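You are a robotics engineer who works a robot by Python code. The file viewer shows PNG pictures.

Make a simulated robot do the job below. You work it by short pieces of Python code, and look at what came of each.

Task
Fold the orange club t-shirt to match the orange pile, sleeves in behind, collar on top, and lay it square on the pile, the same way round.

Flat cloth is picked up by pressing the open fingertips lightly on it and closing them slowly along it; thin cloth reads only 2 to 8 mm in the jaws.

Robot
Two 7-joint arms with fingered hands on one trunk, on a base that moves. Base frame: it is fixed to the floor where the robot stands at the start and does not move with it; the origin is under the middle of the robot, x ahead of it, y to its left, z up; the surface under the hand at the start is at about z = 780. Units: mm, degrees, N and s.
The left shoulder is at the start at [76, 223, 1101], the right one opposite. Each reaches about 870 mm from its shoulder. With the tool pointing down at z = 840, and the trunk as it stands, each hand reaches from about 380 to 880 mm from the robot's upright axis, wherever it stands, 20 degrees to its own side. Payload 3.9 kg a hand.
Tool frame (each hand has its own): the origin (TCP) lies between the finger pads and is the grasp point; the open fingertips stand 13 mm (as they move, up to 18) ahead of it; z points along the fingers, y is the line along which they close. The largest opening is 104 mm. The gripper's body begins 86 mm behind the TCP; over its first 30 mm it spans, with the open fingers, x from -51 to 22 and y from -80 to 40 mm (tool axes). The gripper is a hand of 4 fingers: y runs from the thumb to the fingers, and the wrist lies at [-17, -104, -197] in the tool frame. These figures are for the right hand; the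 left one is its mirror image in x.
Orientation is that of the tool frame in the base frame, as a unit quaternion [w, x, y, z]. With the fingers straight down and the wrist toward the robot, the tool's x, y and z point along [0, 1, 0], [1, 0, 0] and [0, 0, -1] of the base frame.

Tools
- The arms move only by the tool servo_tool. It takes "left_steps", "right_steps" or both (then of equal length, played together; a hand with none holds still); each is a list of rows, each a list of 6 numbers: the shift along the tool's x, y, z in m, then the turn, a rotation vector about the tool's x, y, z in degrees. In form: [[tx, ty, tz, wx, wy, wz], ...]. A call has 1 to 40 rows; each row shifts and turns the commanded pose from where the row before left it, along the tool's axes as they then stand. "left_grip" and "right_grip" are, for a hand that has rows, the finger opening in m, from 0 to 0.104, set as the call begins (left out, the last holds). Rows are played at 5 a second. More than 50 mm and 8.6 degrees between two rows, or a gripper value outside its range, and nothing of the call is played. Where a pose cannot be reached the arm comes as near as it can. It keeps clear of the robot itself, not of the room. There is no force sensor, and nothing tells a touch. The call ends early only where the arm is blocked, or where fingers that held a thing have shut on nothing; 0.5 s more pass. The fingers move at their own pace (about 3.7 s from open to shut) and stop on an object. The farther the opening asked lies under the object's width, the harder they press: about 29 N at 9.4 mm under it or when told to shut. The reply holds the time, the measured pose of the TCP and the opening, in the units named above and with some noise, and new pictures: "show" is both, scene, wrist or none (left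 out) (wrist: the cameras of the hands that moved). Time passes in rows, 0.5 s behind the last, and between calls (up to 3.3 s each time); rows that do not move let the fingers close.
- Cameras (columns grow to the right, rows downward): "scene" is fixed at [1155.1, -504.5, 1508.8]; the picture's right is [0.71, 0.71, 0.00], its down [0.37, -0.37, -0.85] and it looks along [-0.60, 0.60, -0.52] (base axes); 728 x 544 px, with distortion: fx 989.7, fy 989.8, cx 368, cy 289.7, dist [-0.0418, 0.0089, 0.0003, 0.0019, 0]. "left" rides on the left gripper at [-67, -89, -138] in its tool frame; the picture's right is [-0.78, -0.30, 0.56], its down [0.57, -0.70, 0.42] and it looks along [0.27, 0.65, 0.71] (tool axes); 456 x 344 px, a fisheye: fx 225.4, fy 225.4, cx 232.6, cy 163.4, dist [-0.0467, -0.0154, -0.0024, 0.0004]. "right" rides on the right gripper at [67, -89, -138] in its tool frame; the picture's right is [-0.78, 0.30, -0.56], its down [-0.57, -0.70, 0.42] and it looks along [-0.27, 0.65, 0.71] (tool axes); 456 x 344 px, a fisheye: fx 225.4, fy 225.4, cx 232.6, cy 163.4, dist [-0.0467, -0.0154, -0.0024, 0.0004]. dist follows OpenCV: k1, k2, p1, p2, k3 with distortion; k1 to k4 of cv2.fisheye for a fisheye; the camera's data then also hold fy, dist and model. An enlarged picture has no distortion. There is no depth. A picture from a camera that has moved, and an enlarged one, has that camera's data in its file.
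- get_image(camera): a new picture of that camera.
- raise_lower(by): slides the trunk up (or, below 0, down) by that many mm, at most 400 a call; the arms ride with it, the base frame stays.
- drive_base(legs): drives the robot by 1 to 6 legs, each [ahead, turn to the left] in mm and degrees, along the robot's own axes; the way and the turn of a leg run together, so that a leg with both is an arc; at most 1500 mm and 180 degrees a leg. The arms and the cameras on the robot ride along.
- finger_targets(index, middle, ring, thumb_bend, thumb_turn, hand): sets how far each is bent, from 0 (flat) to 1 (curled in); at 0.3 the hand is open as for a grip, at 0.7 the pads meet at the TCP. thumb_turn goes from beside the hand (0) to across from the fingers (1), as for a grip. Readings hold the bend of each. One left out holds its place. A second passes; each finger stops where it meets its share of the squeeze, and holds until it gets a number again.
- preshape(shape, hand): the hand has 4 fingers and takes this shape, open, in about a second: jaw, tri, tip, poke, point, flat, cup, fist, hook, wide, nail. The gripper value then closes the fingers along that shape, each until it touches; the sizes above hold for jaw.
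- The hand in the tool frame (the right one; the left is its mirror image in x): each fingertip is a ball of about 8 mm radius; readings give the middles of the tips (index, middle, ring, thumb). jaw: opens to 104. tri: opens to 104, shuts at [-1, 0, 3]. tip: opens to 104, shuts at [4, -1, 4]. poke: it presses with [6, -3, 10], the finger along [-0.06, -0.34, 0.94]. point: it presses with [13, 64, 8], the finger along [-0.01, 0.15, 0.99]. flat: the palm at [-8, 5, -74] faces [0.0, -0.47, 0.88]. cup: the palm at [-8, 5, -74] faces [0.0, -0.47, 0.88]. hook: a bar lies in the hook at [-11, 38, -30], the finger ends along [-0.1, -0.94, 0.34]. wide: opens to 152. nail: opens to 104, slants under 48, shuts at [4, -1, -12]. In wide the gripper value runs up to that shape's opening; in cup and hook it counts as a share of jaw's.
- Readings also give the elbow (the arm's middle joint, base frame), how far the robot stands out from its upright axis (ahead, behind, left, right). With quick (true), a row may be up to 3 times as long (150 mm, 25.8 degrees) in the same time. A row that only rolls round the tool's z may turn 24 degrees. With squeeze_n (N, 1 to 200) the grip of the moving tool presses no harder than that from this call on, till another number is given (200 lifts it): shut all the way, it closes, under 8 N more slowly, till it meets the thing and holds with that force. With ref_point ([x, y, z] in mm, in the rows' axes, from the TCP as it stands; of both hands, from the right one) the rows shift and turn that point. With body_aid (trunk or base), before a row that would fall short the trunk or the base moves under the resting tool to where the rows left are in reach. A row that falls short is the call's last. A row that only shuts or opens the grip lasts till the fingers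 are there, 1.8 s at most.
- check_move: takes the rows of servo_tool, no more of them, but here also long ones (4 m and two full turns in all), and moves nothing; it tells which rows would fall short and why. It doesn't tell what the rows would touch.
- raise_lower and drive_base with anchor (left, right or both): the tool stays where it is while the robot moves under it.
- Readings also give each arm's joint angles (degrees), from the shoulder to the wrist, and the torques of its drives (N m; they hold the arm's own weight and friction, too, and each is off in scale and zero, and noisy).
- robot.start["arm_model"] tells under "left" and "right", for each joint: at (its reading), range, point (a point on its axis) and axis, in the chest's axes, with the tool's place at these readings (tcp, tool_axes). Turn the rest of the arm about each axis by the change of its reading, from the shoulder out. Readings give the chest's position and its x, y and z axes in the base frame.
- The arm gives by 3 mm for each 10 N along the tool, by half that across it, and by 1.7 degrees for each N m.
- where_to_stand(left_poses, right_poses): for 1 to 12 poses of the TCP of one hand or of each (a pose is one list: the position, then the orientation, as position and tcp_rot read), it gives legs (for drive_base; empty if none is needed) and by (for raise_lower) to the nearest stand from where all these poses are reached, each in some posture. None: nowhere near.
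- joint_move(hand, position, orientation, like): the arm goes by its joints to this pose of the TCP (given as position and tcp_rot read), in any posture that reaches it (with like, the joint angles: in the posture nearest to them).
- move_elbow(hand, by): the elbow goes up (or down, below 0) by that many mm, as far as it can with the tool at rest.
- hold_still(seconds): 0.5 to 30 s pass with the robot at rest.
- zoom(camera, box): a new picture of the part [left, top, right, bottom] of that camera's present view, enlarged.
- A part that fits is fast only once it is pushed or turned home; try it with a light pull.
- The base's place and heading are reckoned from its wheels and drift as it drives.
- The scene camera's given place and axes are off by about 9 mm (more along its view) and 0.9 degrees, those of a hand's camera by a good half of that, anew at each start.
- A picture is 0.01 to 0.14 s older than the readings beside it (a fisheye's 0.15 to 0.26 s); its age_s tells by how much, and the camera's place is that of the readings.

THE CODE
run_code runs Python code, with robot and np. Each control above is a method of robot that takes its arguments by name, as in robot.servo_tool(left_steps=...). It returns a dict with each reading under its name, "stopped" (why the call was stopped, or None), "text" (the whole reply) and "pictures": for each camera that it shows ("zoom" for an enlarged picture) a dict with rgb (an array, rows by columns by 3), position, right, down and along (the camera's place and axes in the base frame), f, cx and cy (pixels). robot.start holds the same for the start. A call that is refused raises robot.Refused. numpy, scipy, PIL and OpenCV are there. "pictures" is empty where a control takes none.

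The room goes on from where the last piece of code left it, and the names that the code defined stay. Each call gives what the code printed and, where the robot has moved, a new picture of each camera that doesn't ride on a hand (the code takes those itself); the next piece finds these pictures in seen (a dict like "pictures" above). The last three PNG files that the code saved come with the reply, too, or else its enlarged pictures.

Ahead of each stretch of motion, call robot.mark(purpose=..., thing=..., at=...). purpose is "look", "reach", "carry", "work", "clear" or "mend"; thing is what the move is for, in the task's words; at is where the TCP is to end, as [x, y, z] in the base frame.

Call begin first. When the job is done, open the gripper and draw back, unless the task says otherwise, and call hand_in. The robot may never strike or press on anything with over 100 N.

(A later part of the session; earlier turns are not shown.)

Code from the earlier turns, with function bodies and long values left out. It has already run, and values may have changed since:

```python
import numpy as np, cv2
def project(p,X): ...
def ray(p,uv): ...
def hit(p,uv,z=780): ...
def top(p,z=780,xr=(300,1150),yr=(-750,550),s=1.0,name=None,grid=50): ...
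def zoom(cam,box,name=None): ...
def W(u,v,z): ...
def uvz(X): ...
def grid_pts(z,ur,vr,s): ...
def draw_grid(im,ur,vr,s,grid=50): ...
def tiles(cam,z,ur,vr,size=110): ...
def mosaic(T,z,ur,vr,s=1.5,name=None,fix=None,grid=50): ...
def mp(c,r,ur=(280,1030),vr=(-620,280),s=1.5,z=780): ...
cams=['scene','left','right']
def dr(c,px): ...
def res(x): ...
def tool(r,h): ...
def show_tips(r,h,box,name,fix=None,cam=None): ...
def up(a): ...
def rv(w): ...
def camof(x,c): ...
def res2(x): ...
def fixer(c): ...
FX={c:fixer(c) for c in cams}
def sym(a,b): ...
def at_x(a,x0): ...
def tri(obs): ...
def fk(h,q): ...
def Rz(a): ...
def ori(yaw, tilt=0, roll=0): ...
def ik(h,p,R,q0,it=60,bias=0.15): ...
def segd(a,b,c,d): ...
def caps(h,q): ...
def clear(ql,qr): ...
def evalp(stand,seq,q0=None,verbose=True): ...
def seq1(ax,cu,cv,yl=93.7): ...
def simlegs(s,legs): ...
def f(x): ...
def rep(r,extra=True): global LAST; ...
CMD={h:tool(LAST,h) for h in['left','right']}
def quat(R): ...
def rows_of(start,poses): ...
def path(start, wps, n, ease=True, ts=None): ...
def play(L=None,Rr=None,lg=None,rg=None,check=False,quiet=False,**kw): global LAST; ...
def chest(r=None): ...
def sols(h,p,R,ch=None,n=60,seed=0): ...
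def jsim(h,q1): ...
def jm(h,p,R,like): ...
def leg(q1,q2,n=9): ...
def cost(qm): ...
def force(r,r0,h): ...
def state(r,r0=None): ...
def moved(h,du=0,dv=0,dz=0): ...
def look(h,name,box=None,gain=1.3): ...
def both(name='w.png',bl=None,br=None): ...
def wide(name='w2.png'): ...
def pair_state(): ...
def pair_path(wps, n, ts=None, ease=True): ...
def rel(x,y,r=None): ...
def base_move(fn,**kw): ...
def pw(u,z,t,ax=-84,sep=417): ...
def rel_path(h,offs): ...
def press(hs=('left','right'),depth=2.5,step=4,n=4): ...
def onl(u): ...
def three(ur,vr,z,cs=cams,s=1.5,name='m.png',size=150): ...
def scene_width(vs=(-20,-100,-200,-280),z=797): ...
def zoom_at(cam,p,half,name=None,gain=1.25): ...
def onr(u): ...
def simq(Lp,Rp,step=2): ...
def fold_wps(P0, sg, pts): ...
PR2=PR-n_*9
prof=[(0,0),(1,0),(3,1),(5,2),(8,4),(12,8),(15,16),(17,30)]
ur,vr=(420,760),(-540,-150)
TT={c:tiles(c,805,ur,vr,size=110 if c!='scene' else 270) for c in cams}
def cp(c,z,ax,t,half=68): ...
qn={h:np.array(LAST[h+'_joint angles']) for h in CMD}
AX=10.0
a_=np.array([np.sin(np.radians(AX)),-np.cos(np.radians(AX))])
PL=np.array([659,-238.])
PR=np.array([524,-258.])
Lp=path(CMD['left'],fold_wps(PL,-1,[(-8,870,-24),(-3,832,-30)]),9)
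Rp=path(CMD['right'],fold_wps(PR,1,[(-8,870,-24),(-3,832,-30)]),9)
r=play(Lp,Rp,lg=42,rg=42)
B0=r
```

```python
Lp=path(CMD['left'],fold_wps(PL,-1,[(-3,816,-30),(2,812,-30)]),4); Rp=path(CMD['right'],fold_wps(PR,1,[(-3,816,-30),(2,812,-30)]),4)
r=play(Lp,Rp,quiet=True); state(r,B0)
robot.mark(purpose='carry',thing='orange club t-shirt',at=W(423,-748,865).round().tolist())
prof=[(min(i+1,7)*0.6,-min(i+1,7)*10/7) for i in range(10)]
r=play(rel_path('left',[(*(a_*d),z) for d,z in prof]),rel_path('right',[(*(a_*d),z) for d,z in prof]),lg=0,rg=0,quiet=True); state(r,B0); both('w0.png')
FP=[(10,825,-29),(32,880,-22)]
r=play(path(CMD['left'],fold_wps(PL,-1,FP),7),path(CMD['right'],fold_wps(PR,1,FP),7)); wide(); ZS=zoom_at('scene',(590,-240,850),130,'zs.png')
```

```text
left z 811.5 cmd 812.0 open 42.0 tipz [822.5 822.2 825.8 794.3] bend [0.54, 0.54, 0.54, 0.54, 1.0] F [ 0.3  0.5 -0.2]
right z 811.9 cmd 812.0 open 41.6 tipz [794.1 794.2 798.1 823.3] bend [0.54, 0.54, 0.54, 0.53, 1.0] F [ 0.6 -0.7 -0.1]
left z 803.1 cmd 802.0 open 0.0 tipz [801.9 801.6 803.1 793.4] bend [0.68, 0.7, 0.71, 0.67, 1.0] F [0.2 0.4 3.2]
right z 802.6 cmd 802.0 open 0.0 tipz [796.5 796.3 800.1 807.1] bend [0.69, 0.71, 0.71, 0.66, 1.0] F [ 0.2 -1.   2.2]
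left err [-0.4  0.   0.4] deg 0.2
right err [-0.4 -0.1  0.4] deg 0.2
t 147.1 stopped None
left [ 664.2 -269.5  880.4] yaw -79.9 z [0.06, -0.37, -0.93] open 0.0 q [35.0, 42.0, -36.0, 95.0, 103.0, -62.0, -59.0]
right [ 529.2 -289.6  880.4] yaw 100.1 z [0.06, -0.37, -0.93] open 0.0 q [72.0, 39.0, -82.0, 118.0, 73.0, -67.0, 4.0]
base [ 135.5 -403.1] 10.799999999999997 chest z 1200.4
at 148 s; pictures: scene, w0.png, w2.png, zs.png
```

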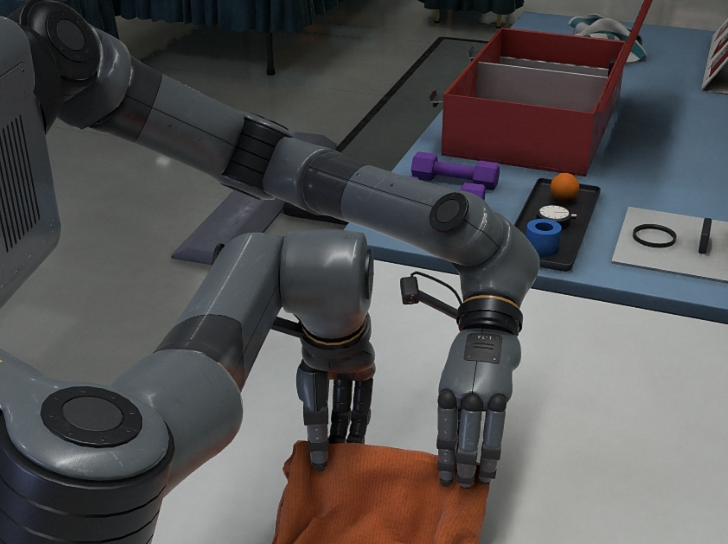

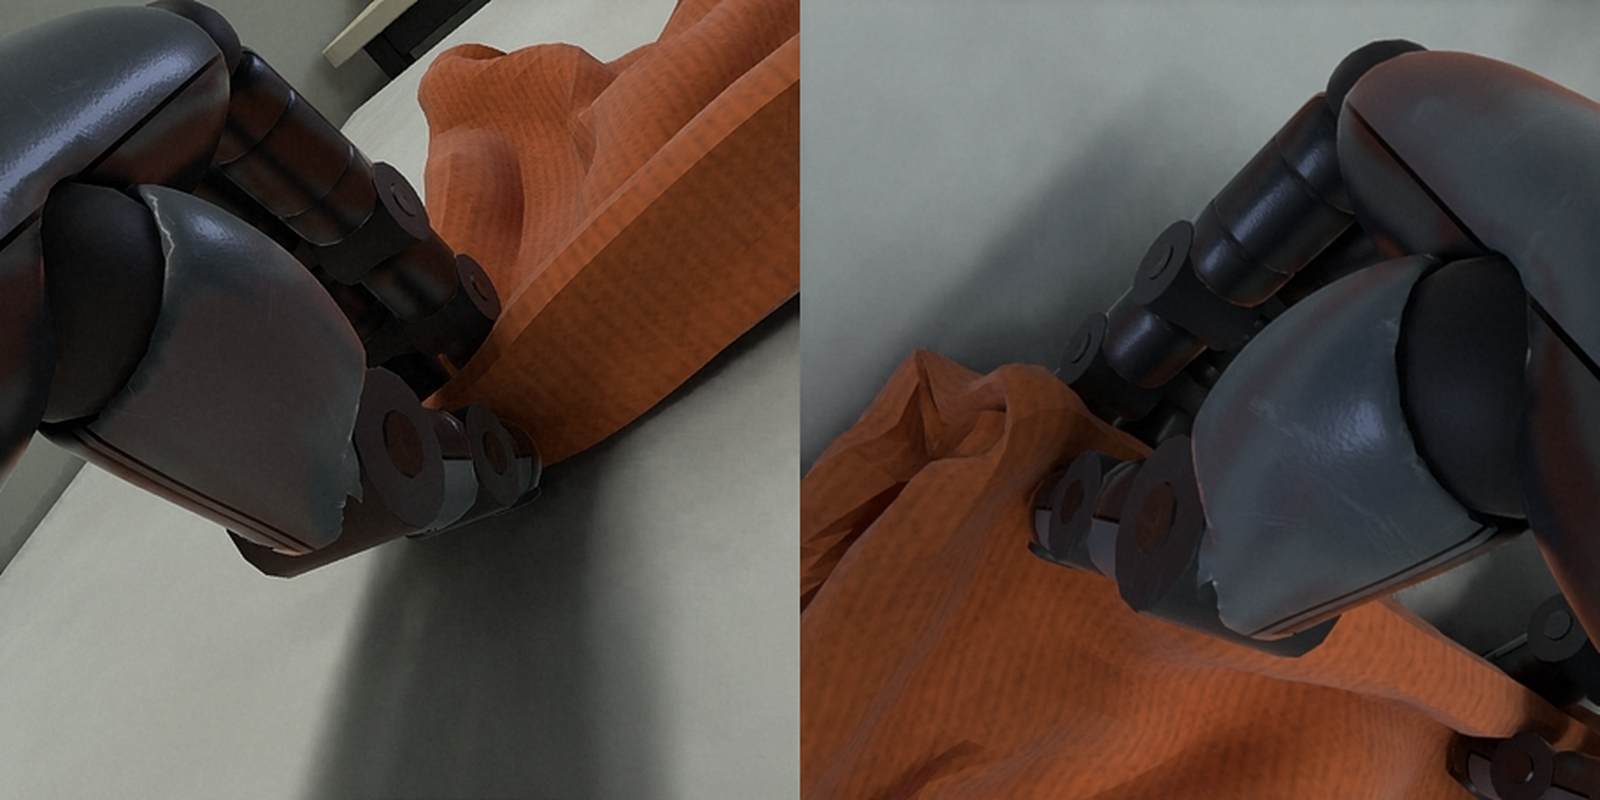

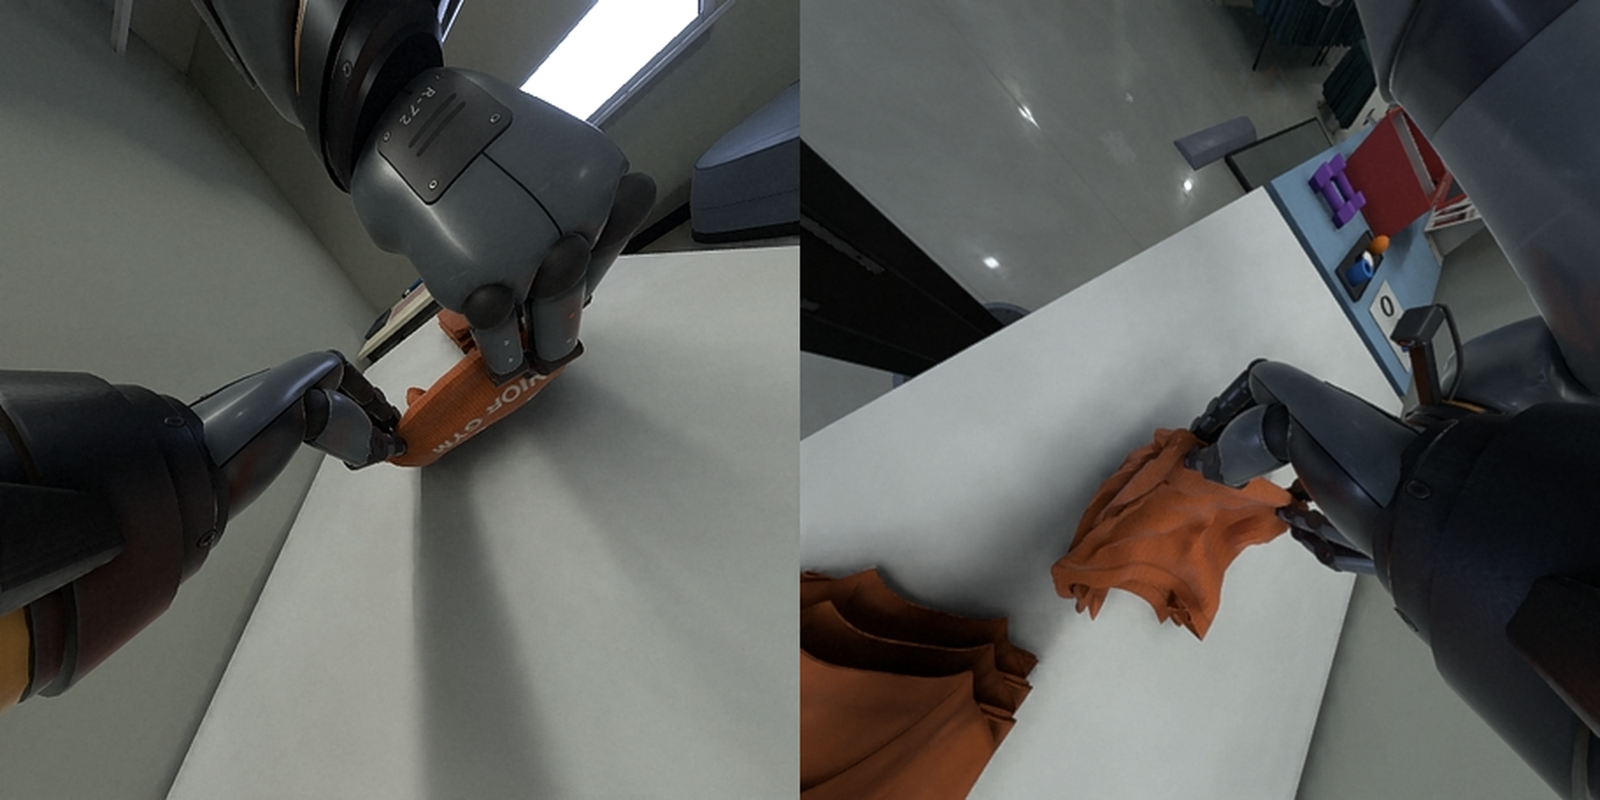

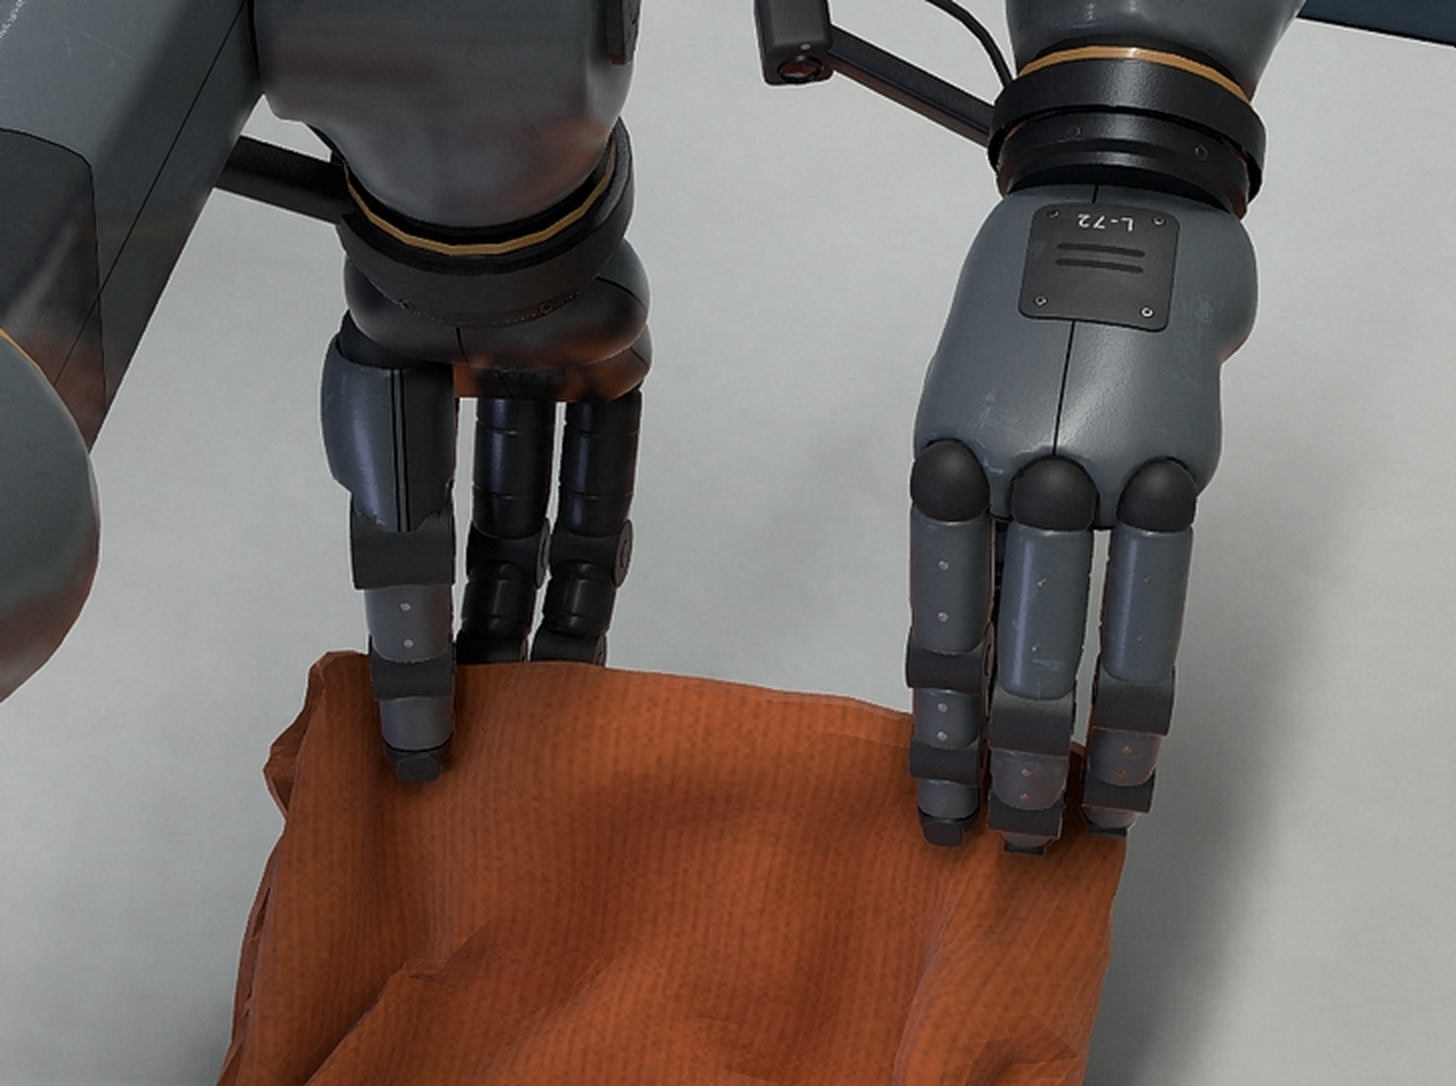

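```python
def pp(c,z,ax,t,half=68.3):
    d=cp(c,z,ax,t,half); return d['left'],d['right']
def pplay(wps,n,ts=None,**kw):
    Lp=path(CMD['left'],[pp(*w)[0] for w in wps],n,ts=ts); Rp=path(CMD['right'],[pp(*w)[1] for w in wps],n,ts=ts); return Lp,Rp
Lp,Rp=pplay([((605,-335),975,10,-10),((618,-372),1060,10,-2),((622,-378),1105,10,0)],13,ts=[0,.42,.8,1])
play(Lp,Rp,check=True)
r=play(Lp,Rp); wide()
```

```text
every row is in reach
left fingertips at the last pose, as now bent (base frame): [[777.0, -43.0, 1100.0], [792.0, -33.0, 1100.0], [804.0, -18.0, 1104.0], [773.0, -23.0, 1102.0]]
right fingertips at the last pose, as now bent (base frame): [[660.0, -114.0, 1100.0], [674.0, -103.0, 1100.0], [691.0, -94.0, 1103.0], [678.0, -125.0, 1102.0]]
left err [-0.1  0.3 -0.2] deg 0.4
right err [-0.5  0.2  0.2] deg 0.2
t 151.8 stopped None
left [ 689.1 -365.8 1104.8] yaw -79.8 z [0.0, 0.0, -1.0] open 0.0 q [73.0, 35.0, -44.0, 94.0, 94.0, -80.0, -21.0]
right [ 554.2 -389.7 1105.2] yaw 100.2 z [0.0, 0.0, -1.0] open 0.0 q [72.0, 79.0, -49.0, 133.0, 119.0, -63.0, -19.0]
base [ 135.5 -403.1] 10.799999999999997 chest z 1200.8
at 152 s; pictures: scene, w2.png
```

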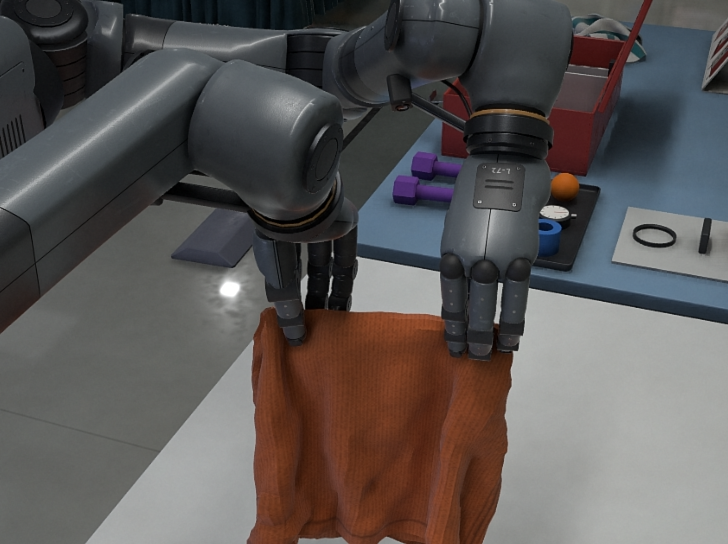

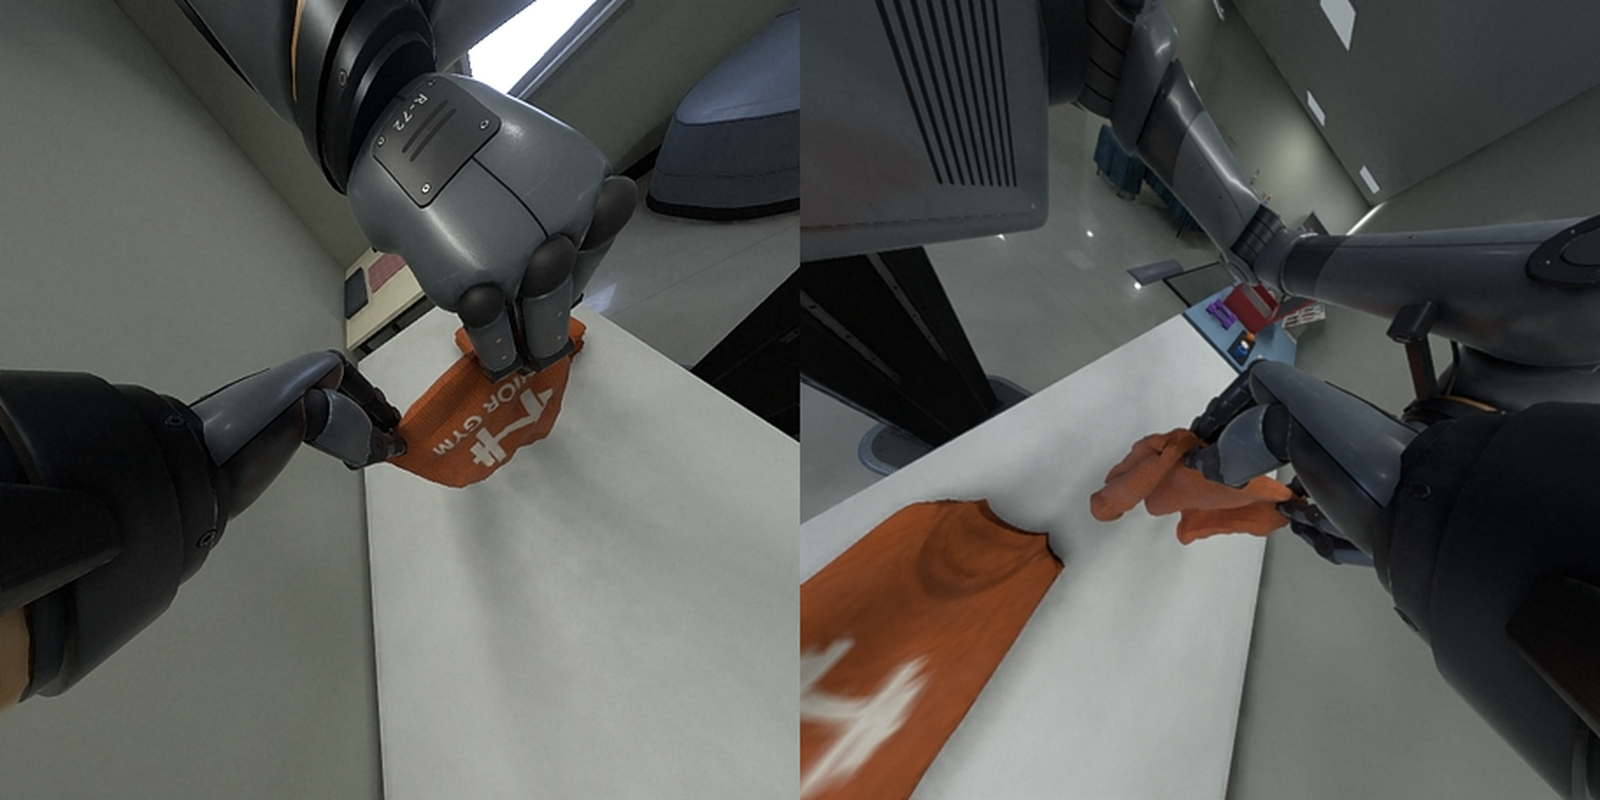

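```python
robot.mark(purpose='carry',thing='orange club t-shirt',at=W(423,-748,865).round().tolist())
r=base_move(robot.drive_base,legs=[[-75,-35]],anchor='both'); print(r['text'][-300:]); print(pair_state())
ur,vr=(330,680),(-820,-420)
TP_=tiles('right',835,ur,vr,size=110); mosaic(TP_,835,ur,vr,2.6,'p.png',FX['right'],25); wide()
```

```text
t 158.3 stopped None
left [ 689.7 -357.5 1104.6] yaw -79.3 z [0.0, 0.0, -1.0] open 0.0 q [40.0, 81.0, -18.0, 108.0, 106.0, -75.0, -21.0]
right [ 556.  -383.7 1104.6] yaw 100.8 z [0.0, -0.0, -1.0] open 0.0 q [92.0, 17.0, -58.0, 80.0, 115.0, -77.0, -43.0]
base [  62.7 -396.4] -23.6 chest z 1200.9
.2]
right_elbow: [613.0, -504.1, 1240.1]
trunk travel left (down, up): [-654.0, 286.0]
robot x, y, heading: [227.3, -330.8, 1.9]
stands out: [620.0, 240.0, 560.0, 290.0]
chest position: [228.8, -331.0, 1200.9]
chest axes: [[0.9995, 0.0307, -0.0002], [-0.0307, 0.9995, -0.0002], [0.0002, 0.0002, 1.0]]
(array([ 622.8, -370.6, 1104.6]), np.float64(-168.91607421660854), np.float64(136.241696994716), np.float64(0.0))
at 159 s; pictures: scene, p.png, w2.png
```

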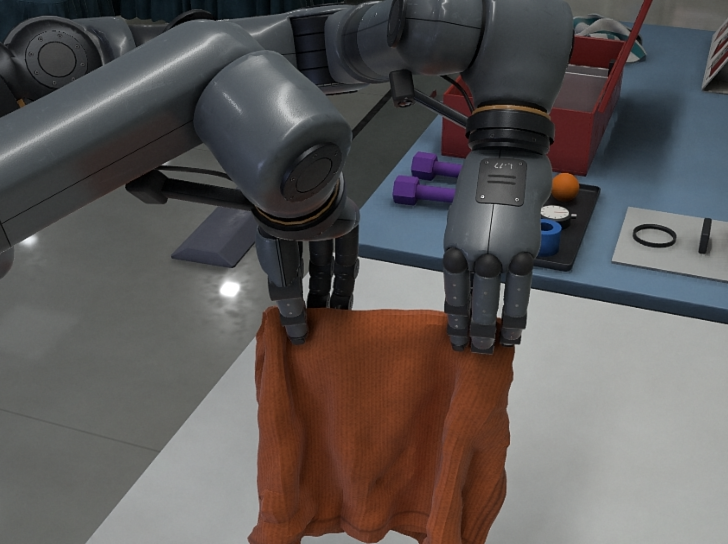

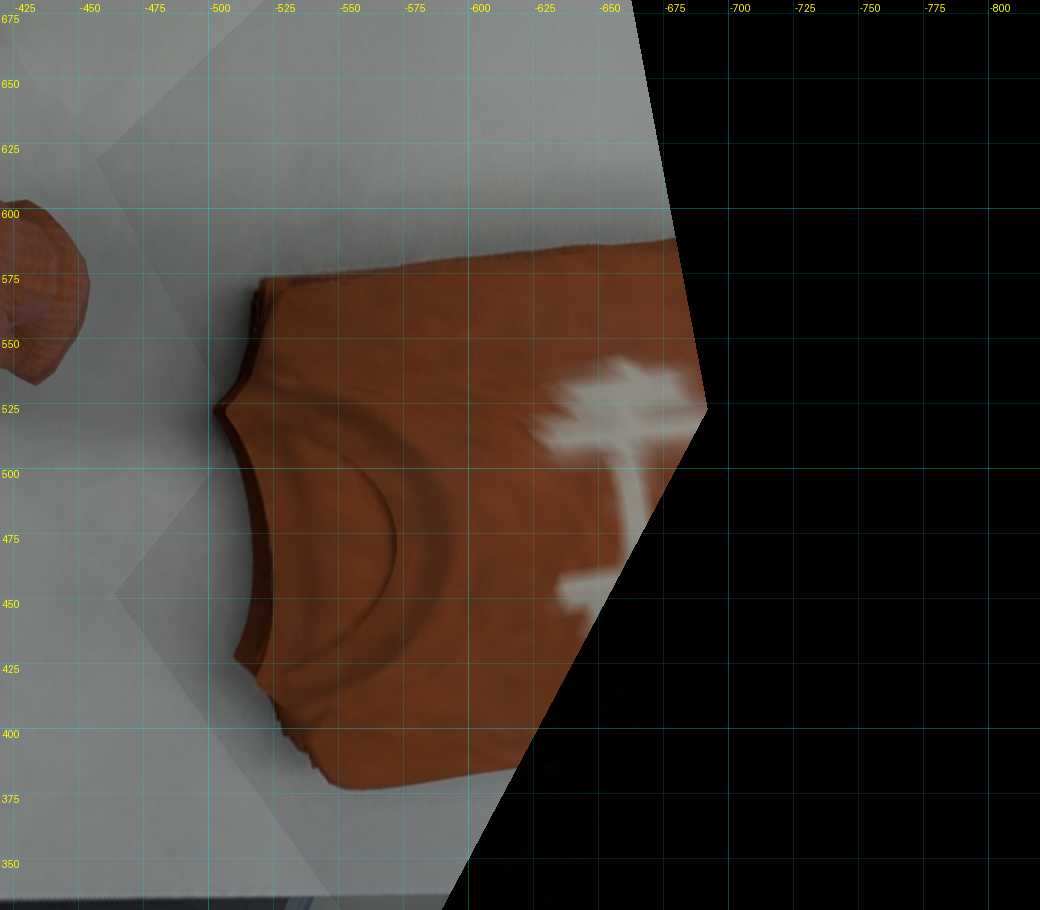

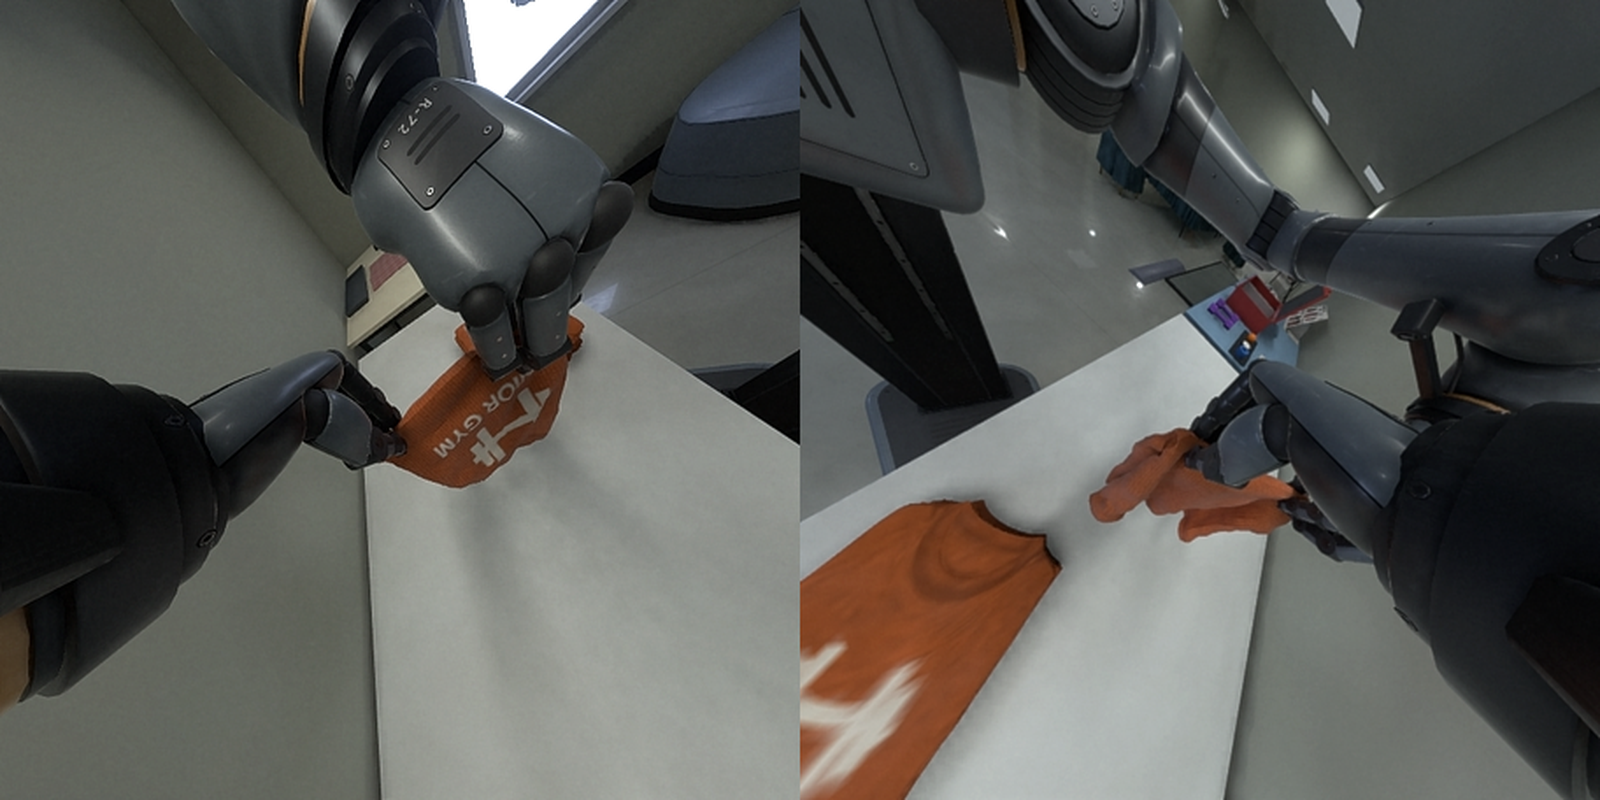

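```python
def cl(v,du=0): return (480+(-634-v)*0.11+du,v)
full=[((520,-385),1075,8,0),(cl(-425,3),1035,6.3,2),(cl(-505),1020,6.3,8),(cl(-570),1010,6.3,16),(cl(-615),982,6.3,22)]
Lp,Rp=pplay(full,24)
L2=Lp+path(Lp[-1],[pp(cl(-675),927,6.3,28)[0],pp(cl(-740),862,6.3,34)[0]],8); R2_=Rp+path(Rp[-1],[pp(cl(-675),927,6.3,28)[1],pp(cl(-740),862,6.3,34)[1]],8)
ck=play(L2,R2_,check=True)
```

```text
every row is in reach
left fingertips at the last pose, as now bent (base frame): [[815.0, -426.0, 855.0], [831.0, -417.0, 855.0], [845.0, -406.0, 861.0], [814.0, -410.0, 867.0]]
right fingertips at the last pose, as now bent (base frame): [[695.0, -490.0, 859.0], [709.0, -479.0, 861.0], [728.0, -473.0, 861.0], [711.0, -499.0, 851.0]]
at 159 s; pictures: scene
```

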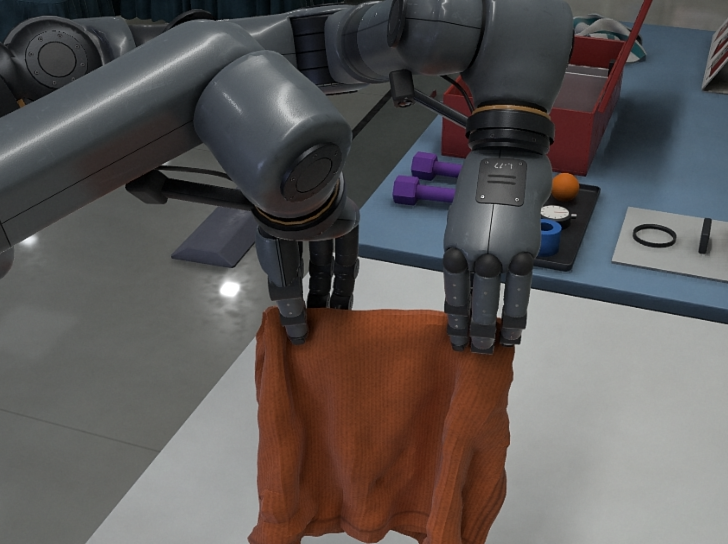

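```python
cs=[uvz((a[0]+b[0])/2) for a,b in zip(Lp,Rp)]; k=[i for i,c_ in enumerate(cs) if c_[1]<-445][0]+1; print(k,cs[k-1])
r=play(Lp[:k],Rp[:k])
ZR=zoom_at('right',(470,-470,850),85,'zr.png',1.4); ZL=zoom_at('left',(470,-450,850),70,'zl.png',1.4)
```

```text
13 [ 456.7 -447.  1029.2]
left err [-0.6  0.8 -0.3] deg 0.2
right err [-0.1  0.7 -0.3] deg 0.2
t 161.7 stopped None
left [ 523.9 -438.6 1029. ] yaw -83.6 z [-0.01, 0.07, -1.0] open 0.0 q [33.0, 82.0, -25.0, 140.0, 90.0, -64.0, 4.0]
right [ 388.8 -453.9 1028.8] yaw 96.2 z [-0.01, 0.07, -1.0] open 0.0 q [73.0, 49.0, -61.0, 132.0, 108.0, -60.0, -28.0]
base [  62.7 -396.4] -23.6 chest z 1201.2
at 163 s; pictures: scene, zr.png, zl.png
```

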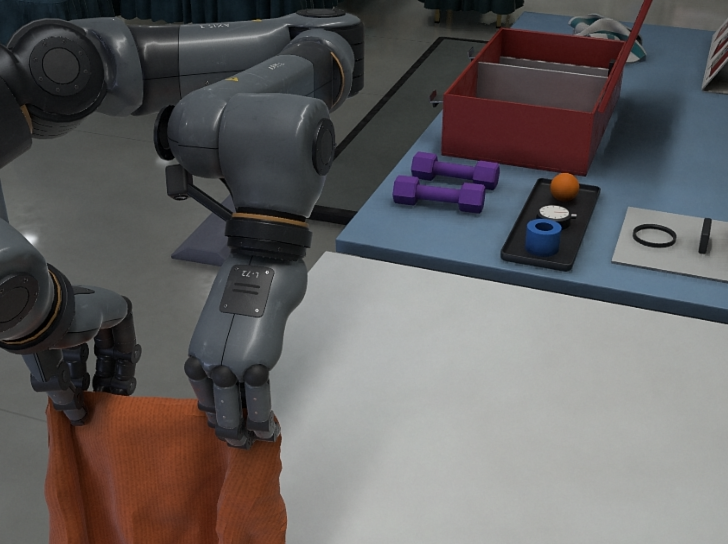

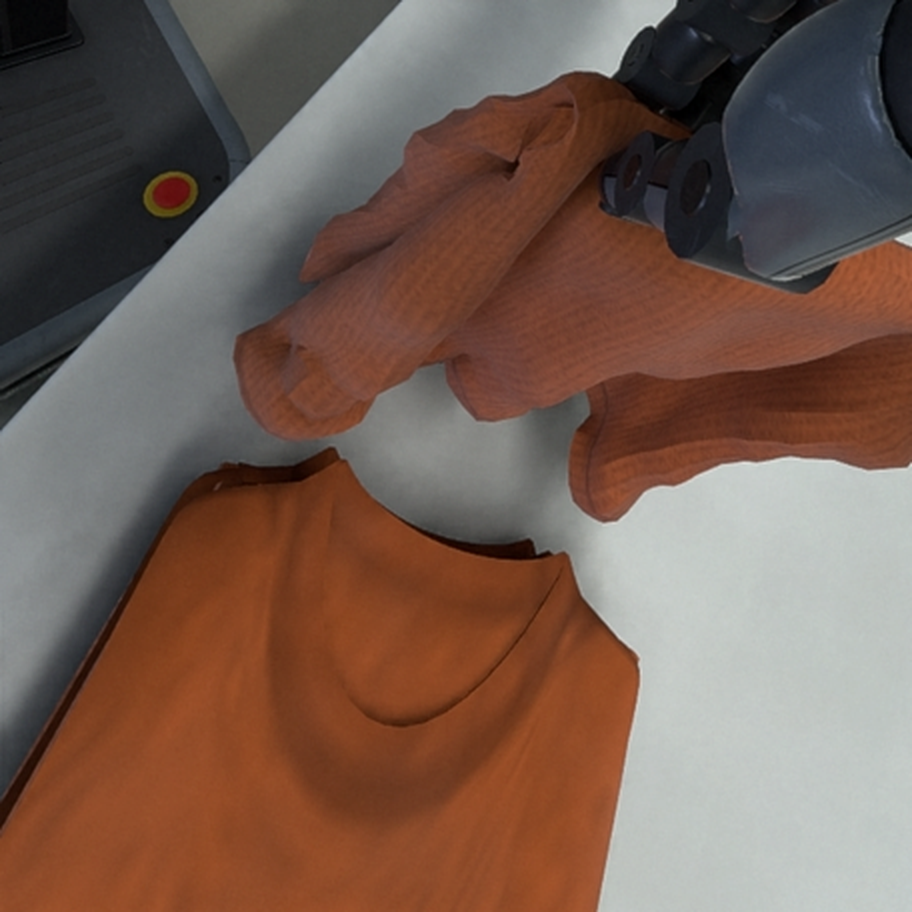

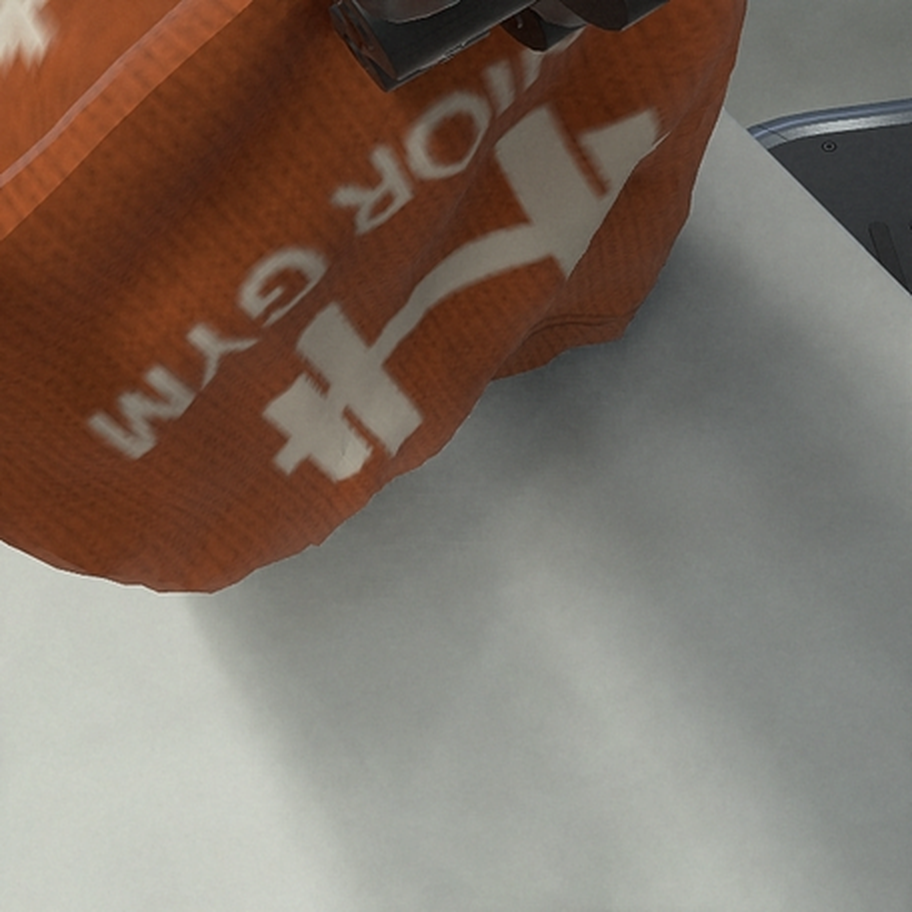

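```python
print(k,len(Lp))
from PIL import Image
a=robot.get_image(camera='left')['pictures']['left']
b=robot.get_image(camera='right')['pictures']['right']
im=np.hstack([a['rgb'],b['rgb']])
Image.fromarray(im).resize((im.shape[1]*2,im.shape[0]*2),Image.LANCZOS).save('c2_0.png')
```

```text
13 24
at 164 s; pictures: c2_0.png
```

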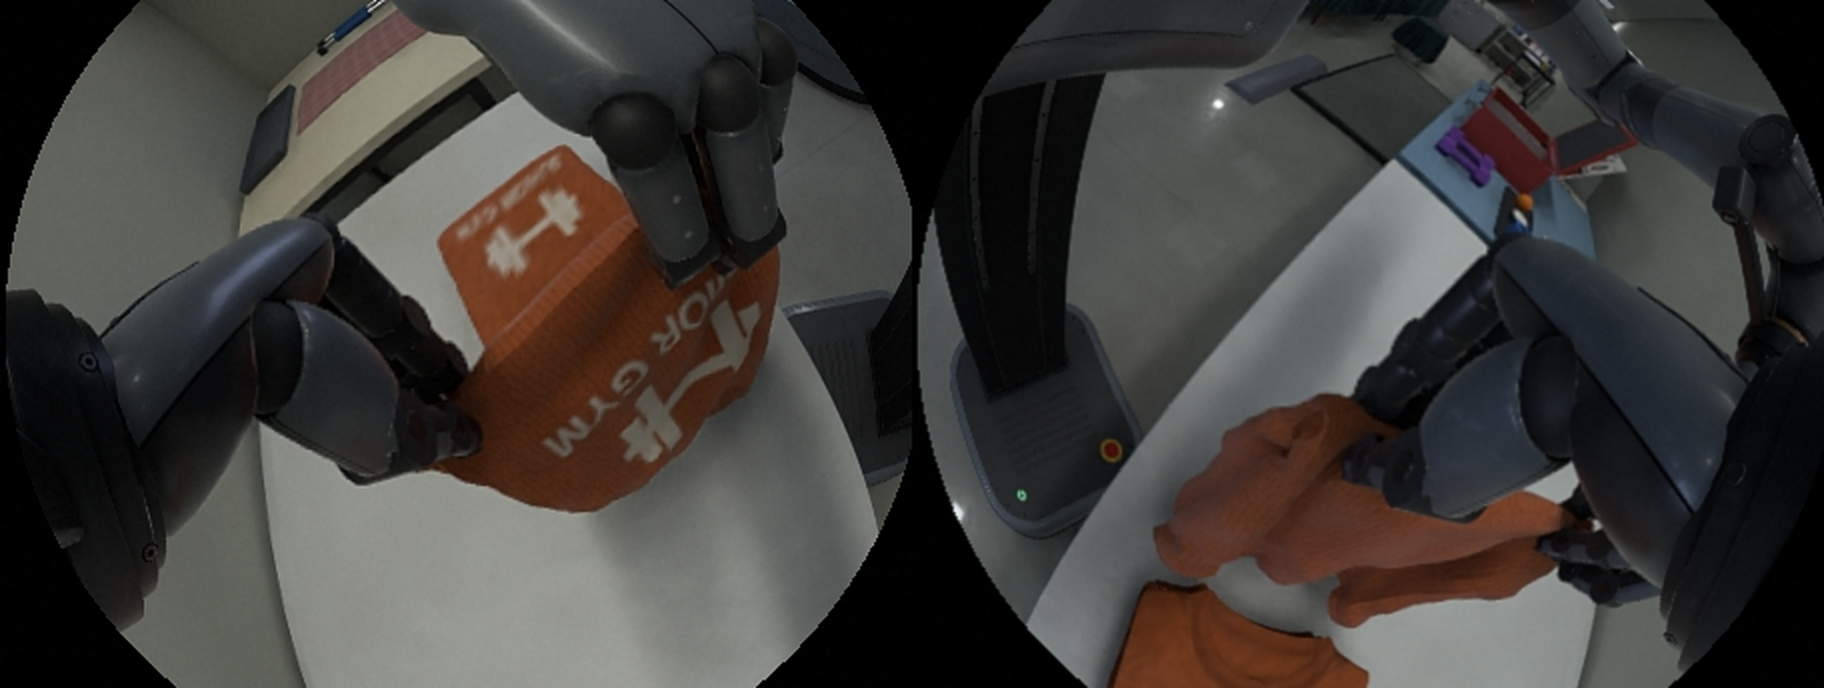

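```python
za=zoom('right',[80,170,340,344]); Image.fromarray(np.clip(za['rgb']*1.4,0,255).astype(np.uint8)).resize((za['rgb'].shape[1]*2,za['rgb'].shape[0]*2),Image.LANCZOS).save('c2_1.png')
zb=zoom('left',[200,60,410,270]); Image.fromarray(np.clip(zb['rgb']*1.4,0,255).astype(np.uint8)).resize((zb['rgb'].shape[1]*2,zb['rgb'].shape[0]*2),Image.LANCZOS).save('c2_2.png')
s=robot.get_image(camera='scene')['pictures']['scene']; Image.fromarray(s['rgb']).resize((1456,1088),Image.LANCZOS).save('c2_3.png')
for i in range(k-1,24): print(i,uvz(Lp[i][0]),uvz(Rp[i][0]))
print(uvz(za['position']),uvz(zb['position']))
```

```text
12 [ 524.6 -439.3 1029.3] [ 388.9 -454.6 1029.1]
13 [ 527.2 -460.  1025.7] [ 391.6 -475.3 1025.6]
14 [ 531.3 -481.  1022.6] [ 395.6 -496.4 1022.5]
15 [ 534.  -500.7 1019.5] [ 398.2 -516.  1019.4]
16 [ 535.9 -519.4 1017. ] [ 400.2 -534.7 1016.9]
17 [ 538.  -537.3 1014.7] [ 402.2 -552.5 1014.7]
18 [ 539.8 -553.6 1012.1] [ 404.1 -568.8 1012. ]
19 [ 541.4 -567.9 1008.3] [ 405.7 -583.  1008.2]
20 [ 542.8 -580.4 1002.3] [ 407.1 -595.5 1002.3]
21 [ 544.  -591.2  995.3] [ 408.2 -606.2  995.2]
22 [ 545.  -600.2  988.2] [ 409.2 -615.2  988.2]
23 [ 545.8 -607.5  982. ] [ 410.  -622.5  982. ]
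[ 333.  -560.1 1159.9] [ 449.  -367.1 1173.4]
at 164 s; pictures: c2_1.png, c2_2.png, c2_3.png
```

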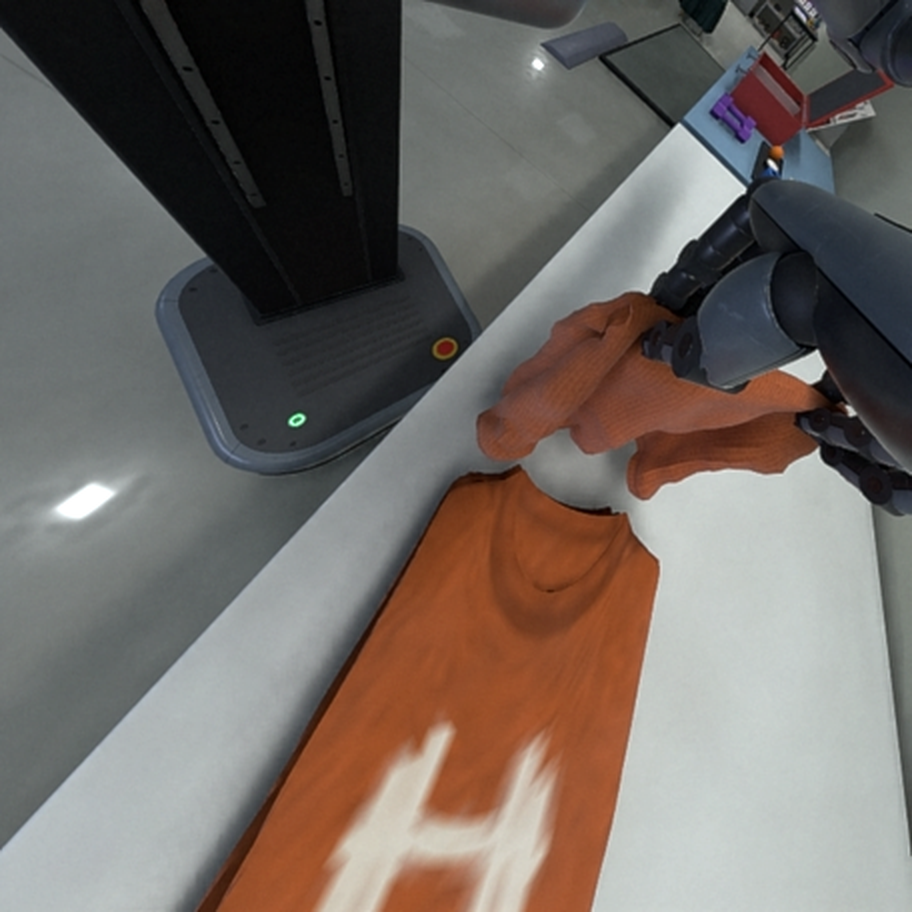

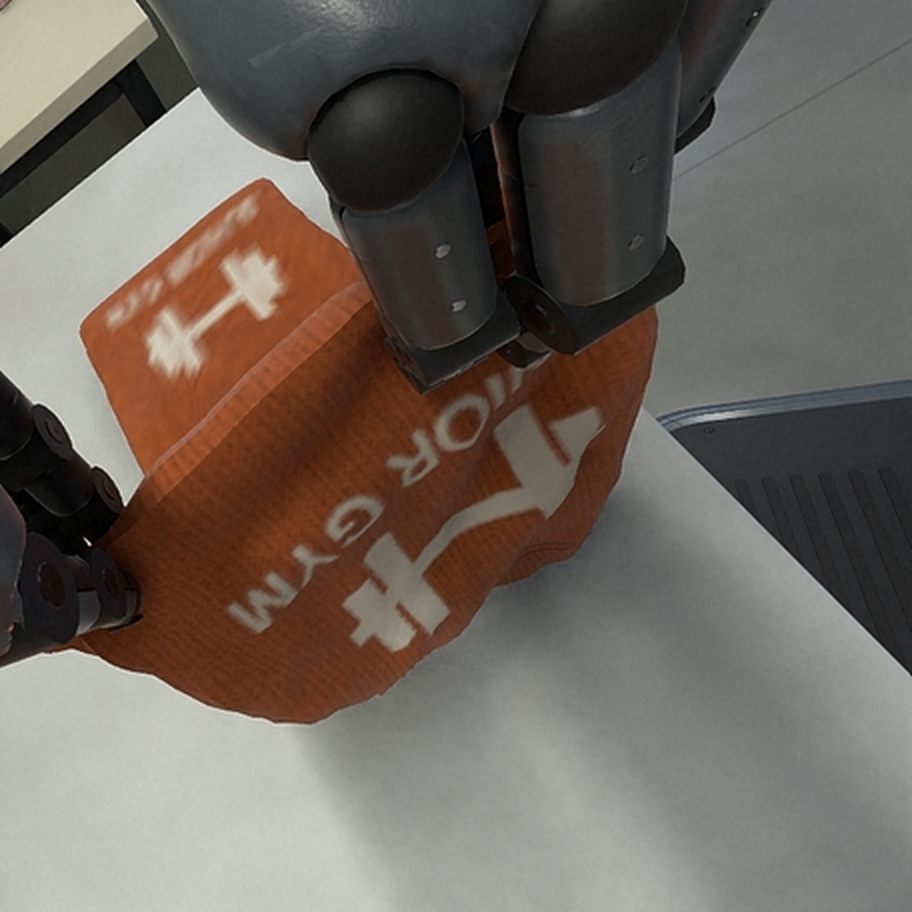

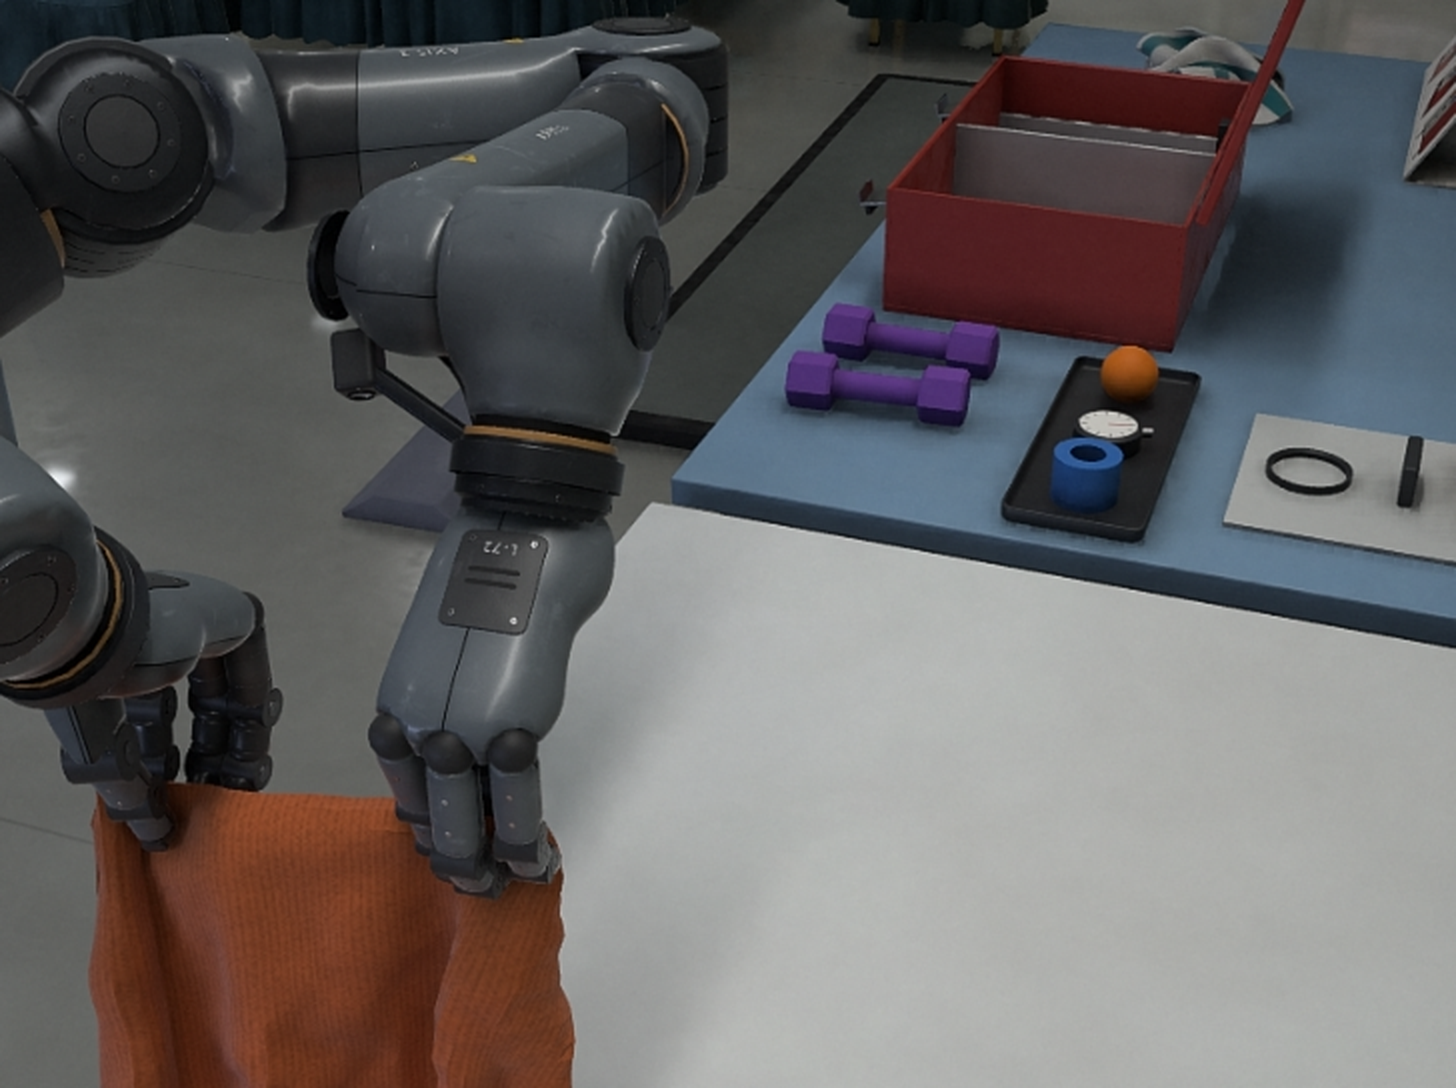

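```python
robot.mark(purpose='carry',thing='orange club t-shirt',at=W(*cl(-738),862).round().tolist())
Lp,Rp=pplay([(cl(-470),1017,6.4,6),(cl(-515),1012,6.3,10),(cl(-570),1005,6.3,16),(cl(-610),982,6.3,21)],11)
r=play(Lp,Rp)
wide('c2_4.png')
```

```text
left err [-1.  -0.4  0.1] deg 0.3
right err [-0.1  0.3 -1.2] deg 0.3
t 166.7 stopped None
left [ 544.2 -602.9  982.1] yaw -83.5 z [-0.04, 0.35, -0.93] open 0.0 q [65.0, 40.0, -57.0, 107.0, 73.0, -85.0, 14.0]
right [ 409.4 -617.2  980.8] yaw 96.2 z [-0.04, 0.36, -0.93] open 0.0 q [50.0, 66.0, -48.0, 116.0, 134.0, -70.0, -71.0]
base [  62.7 -396.4] -23.6 chest z 1200.8
at 167 s; pictures: scene, c2_4.png
```

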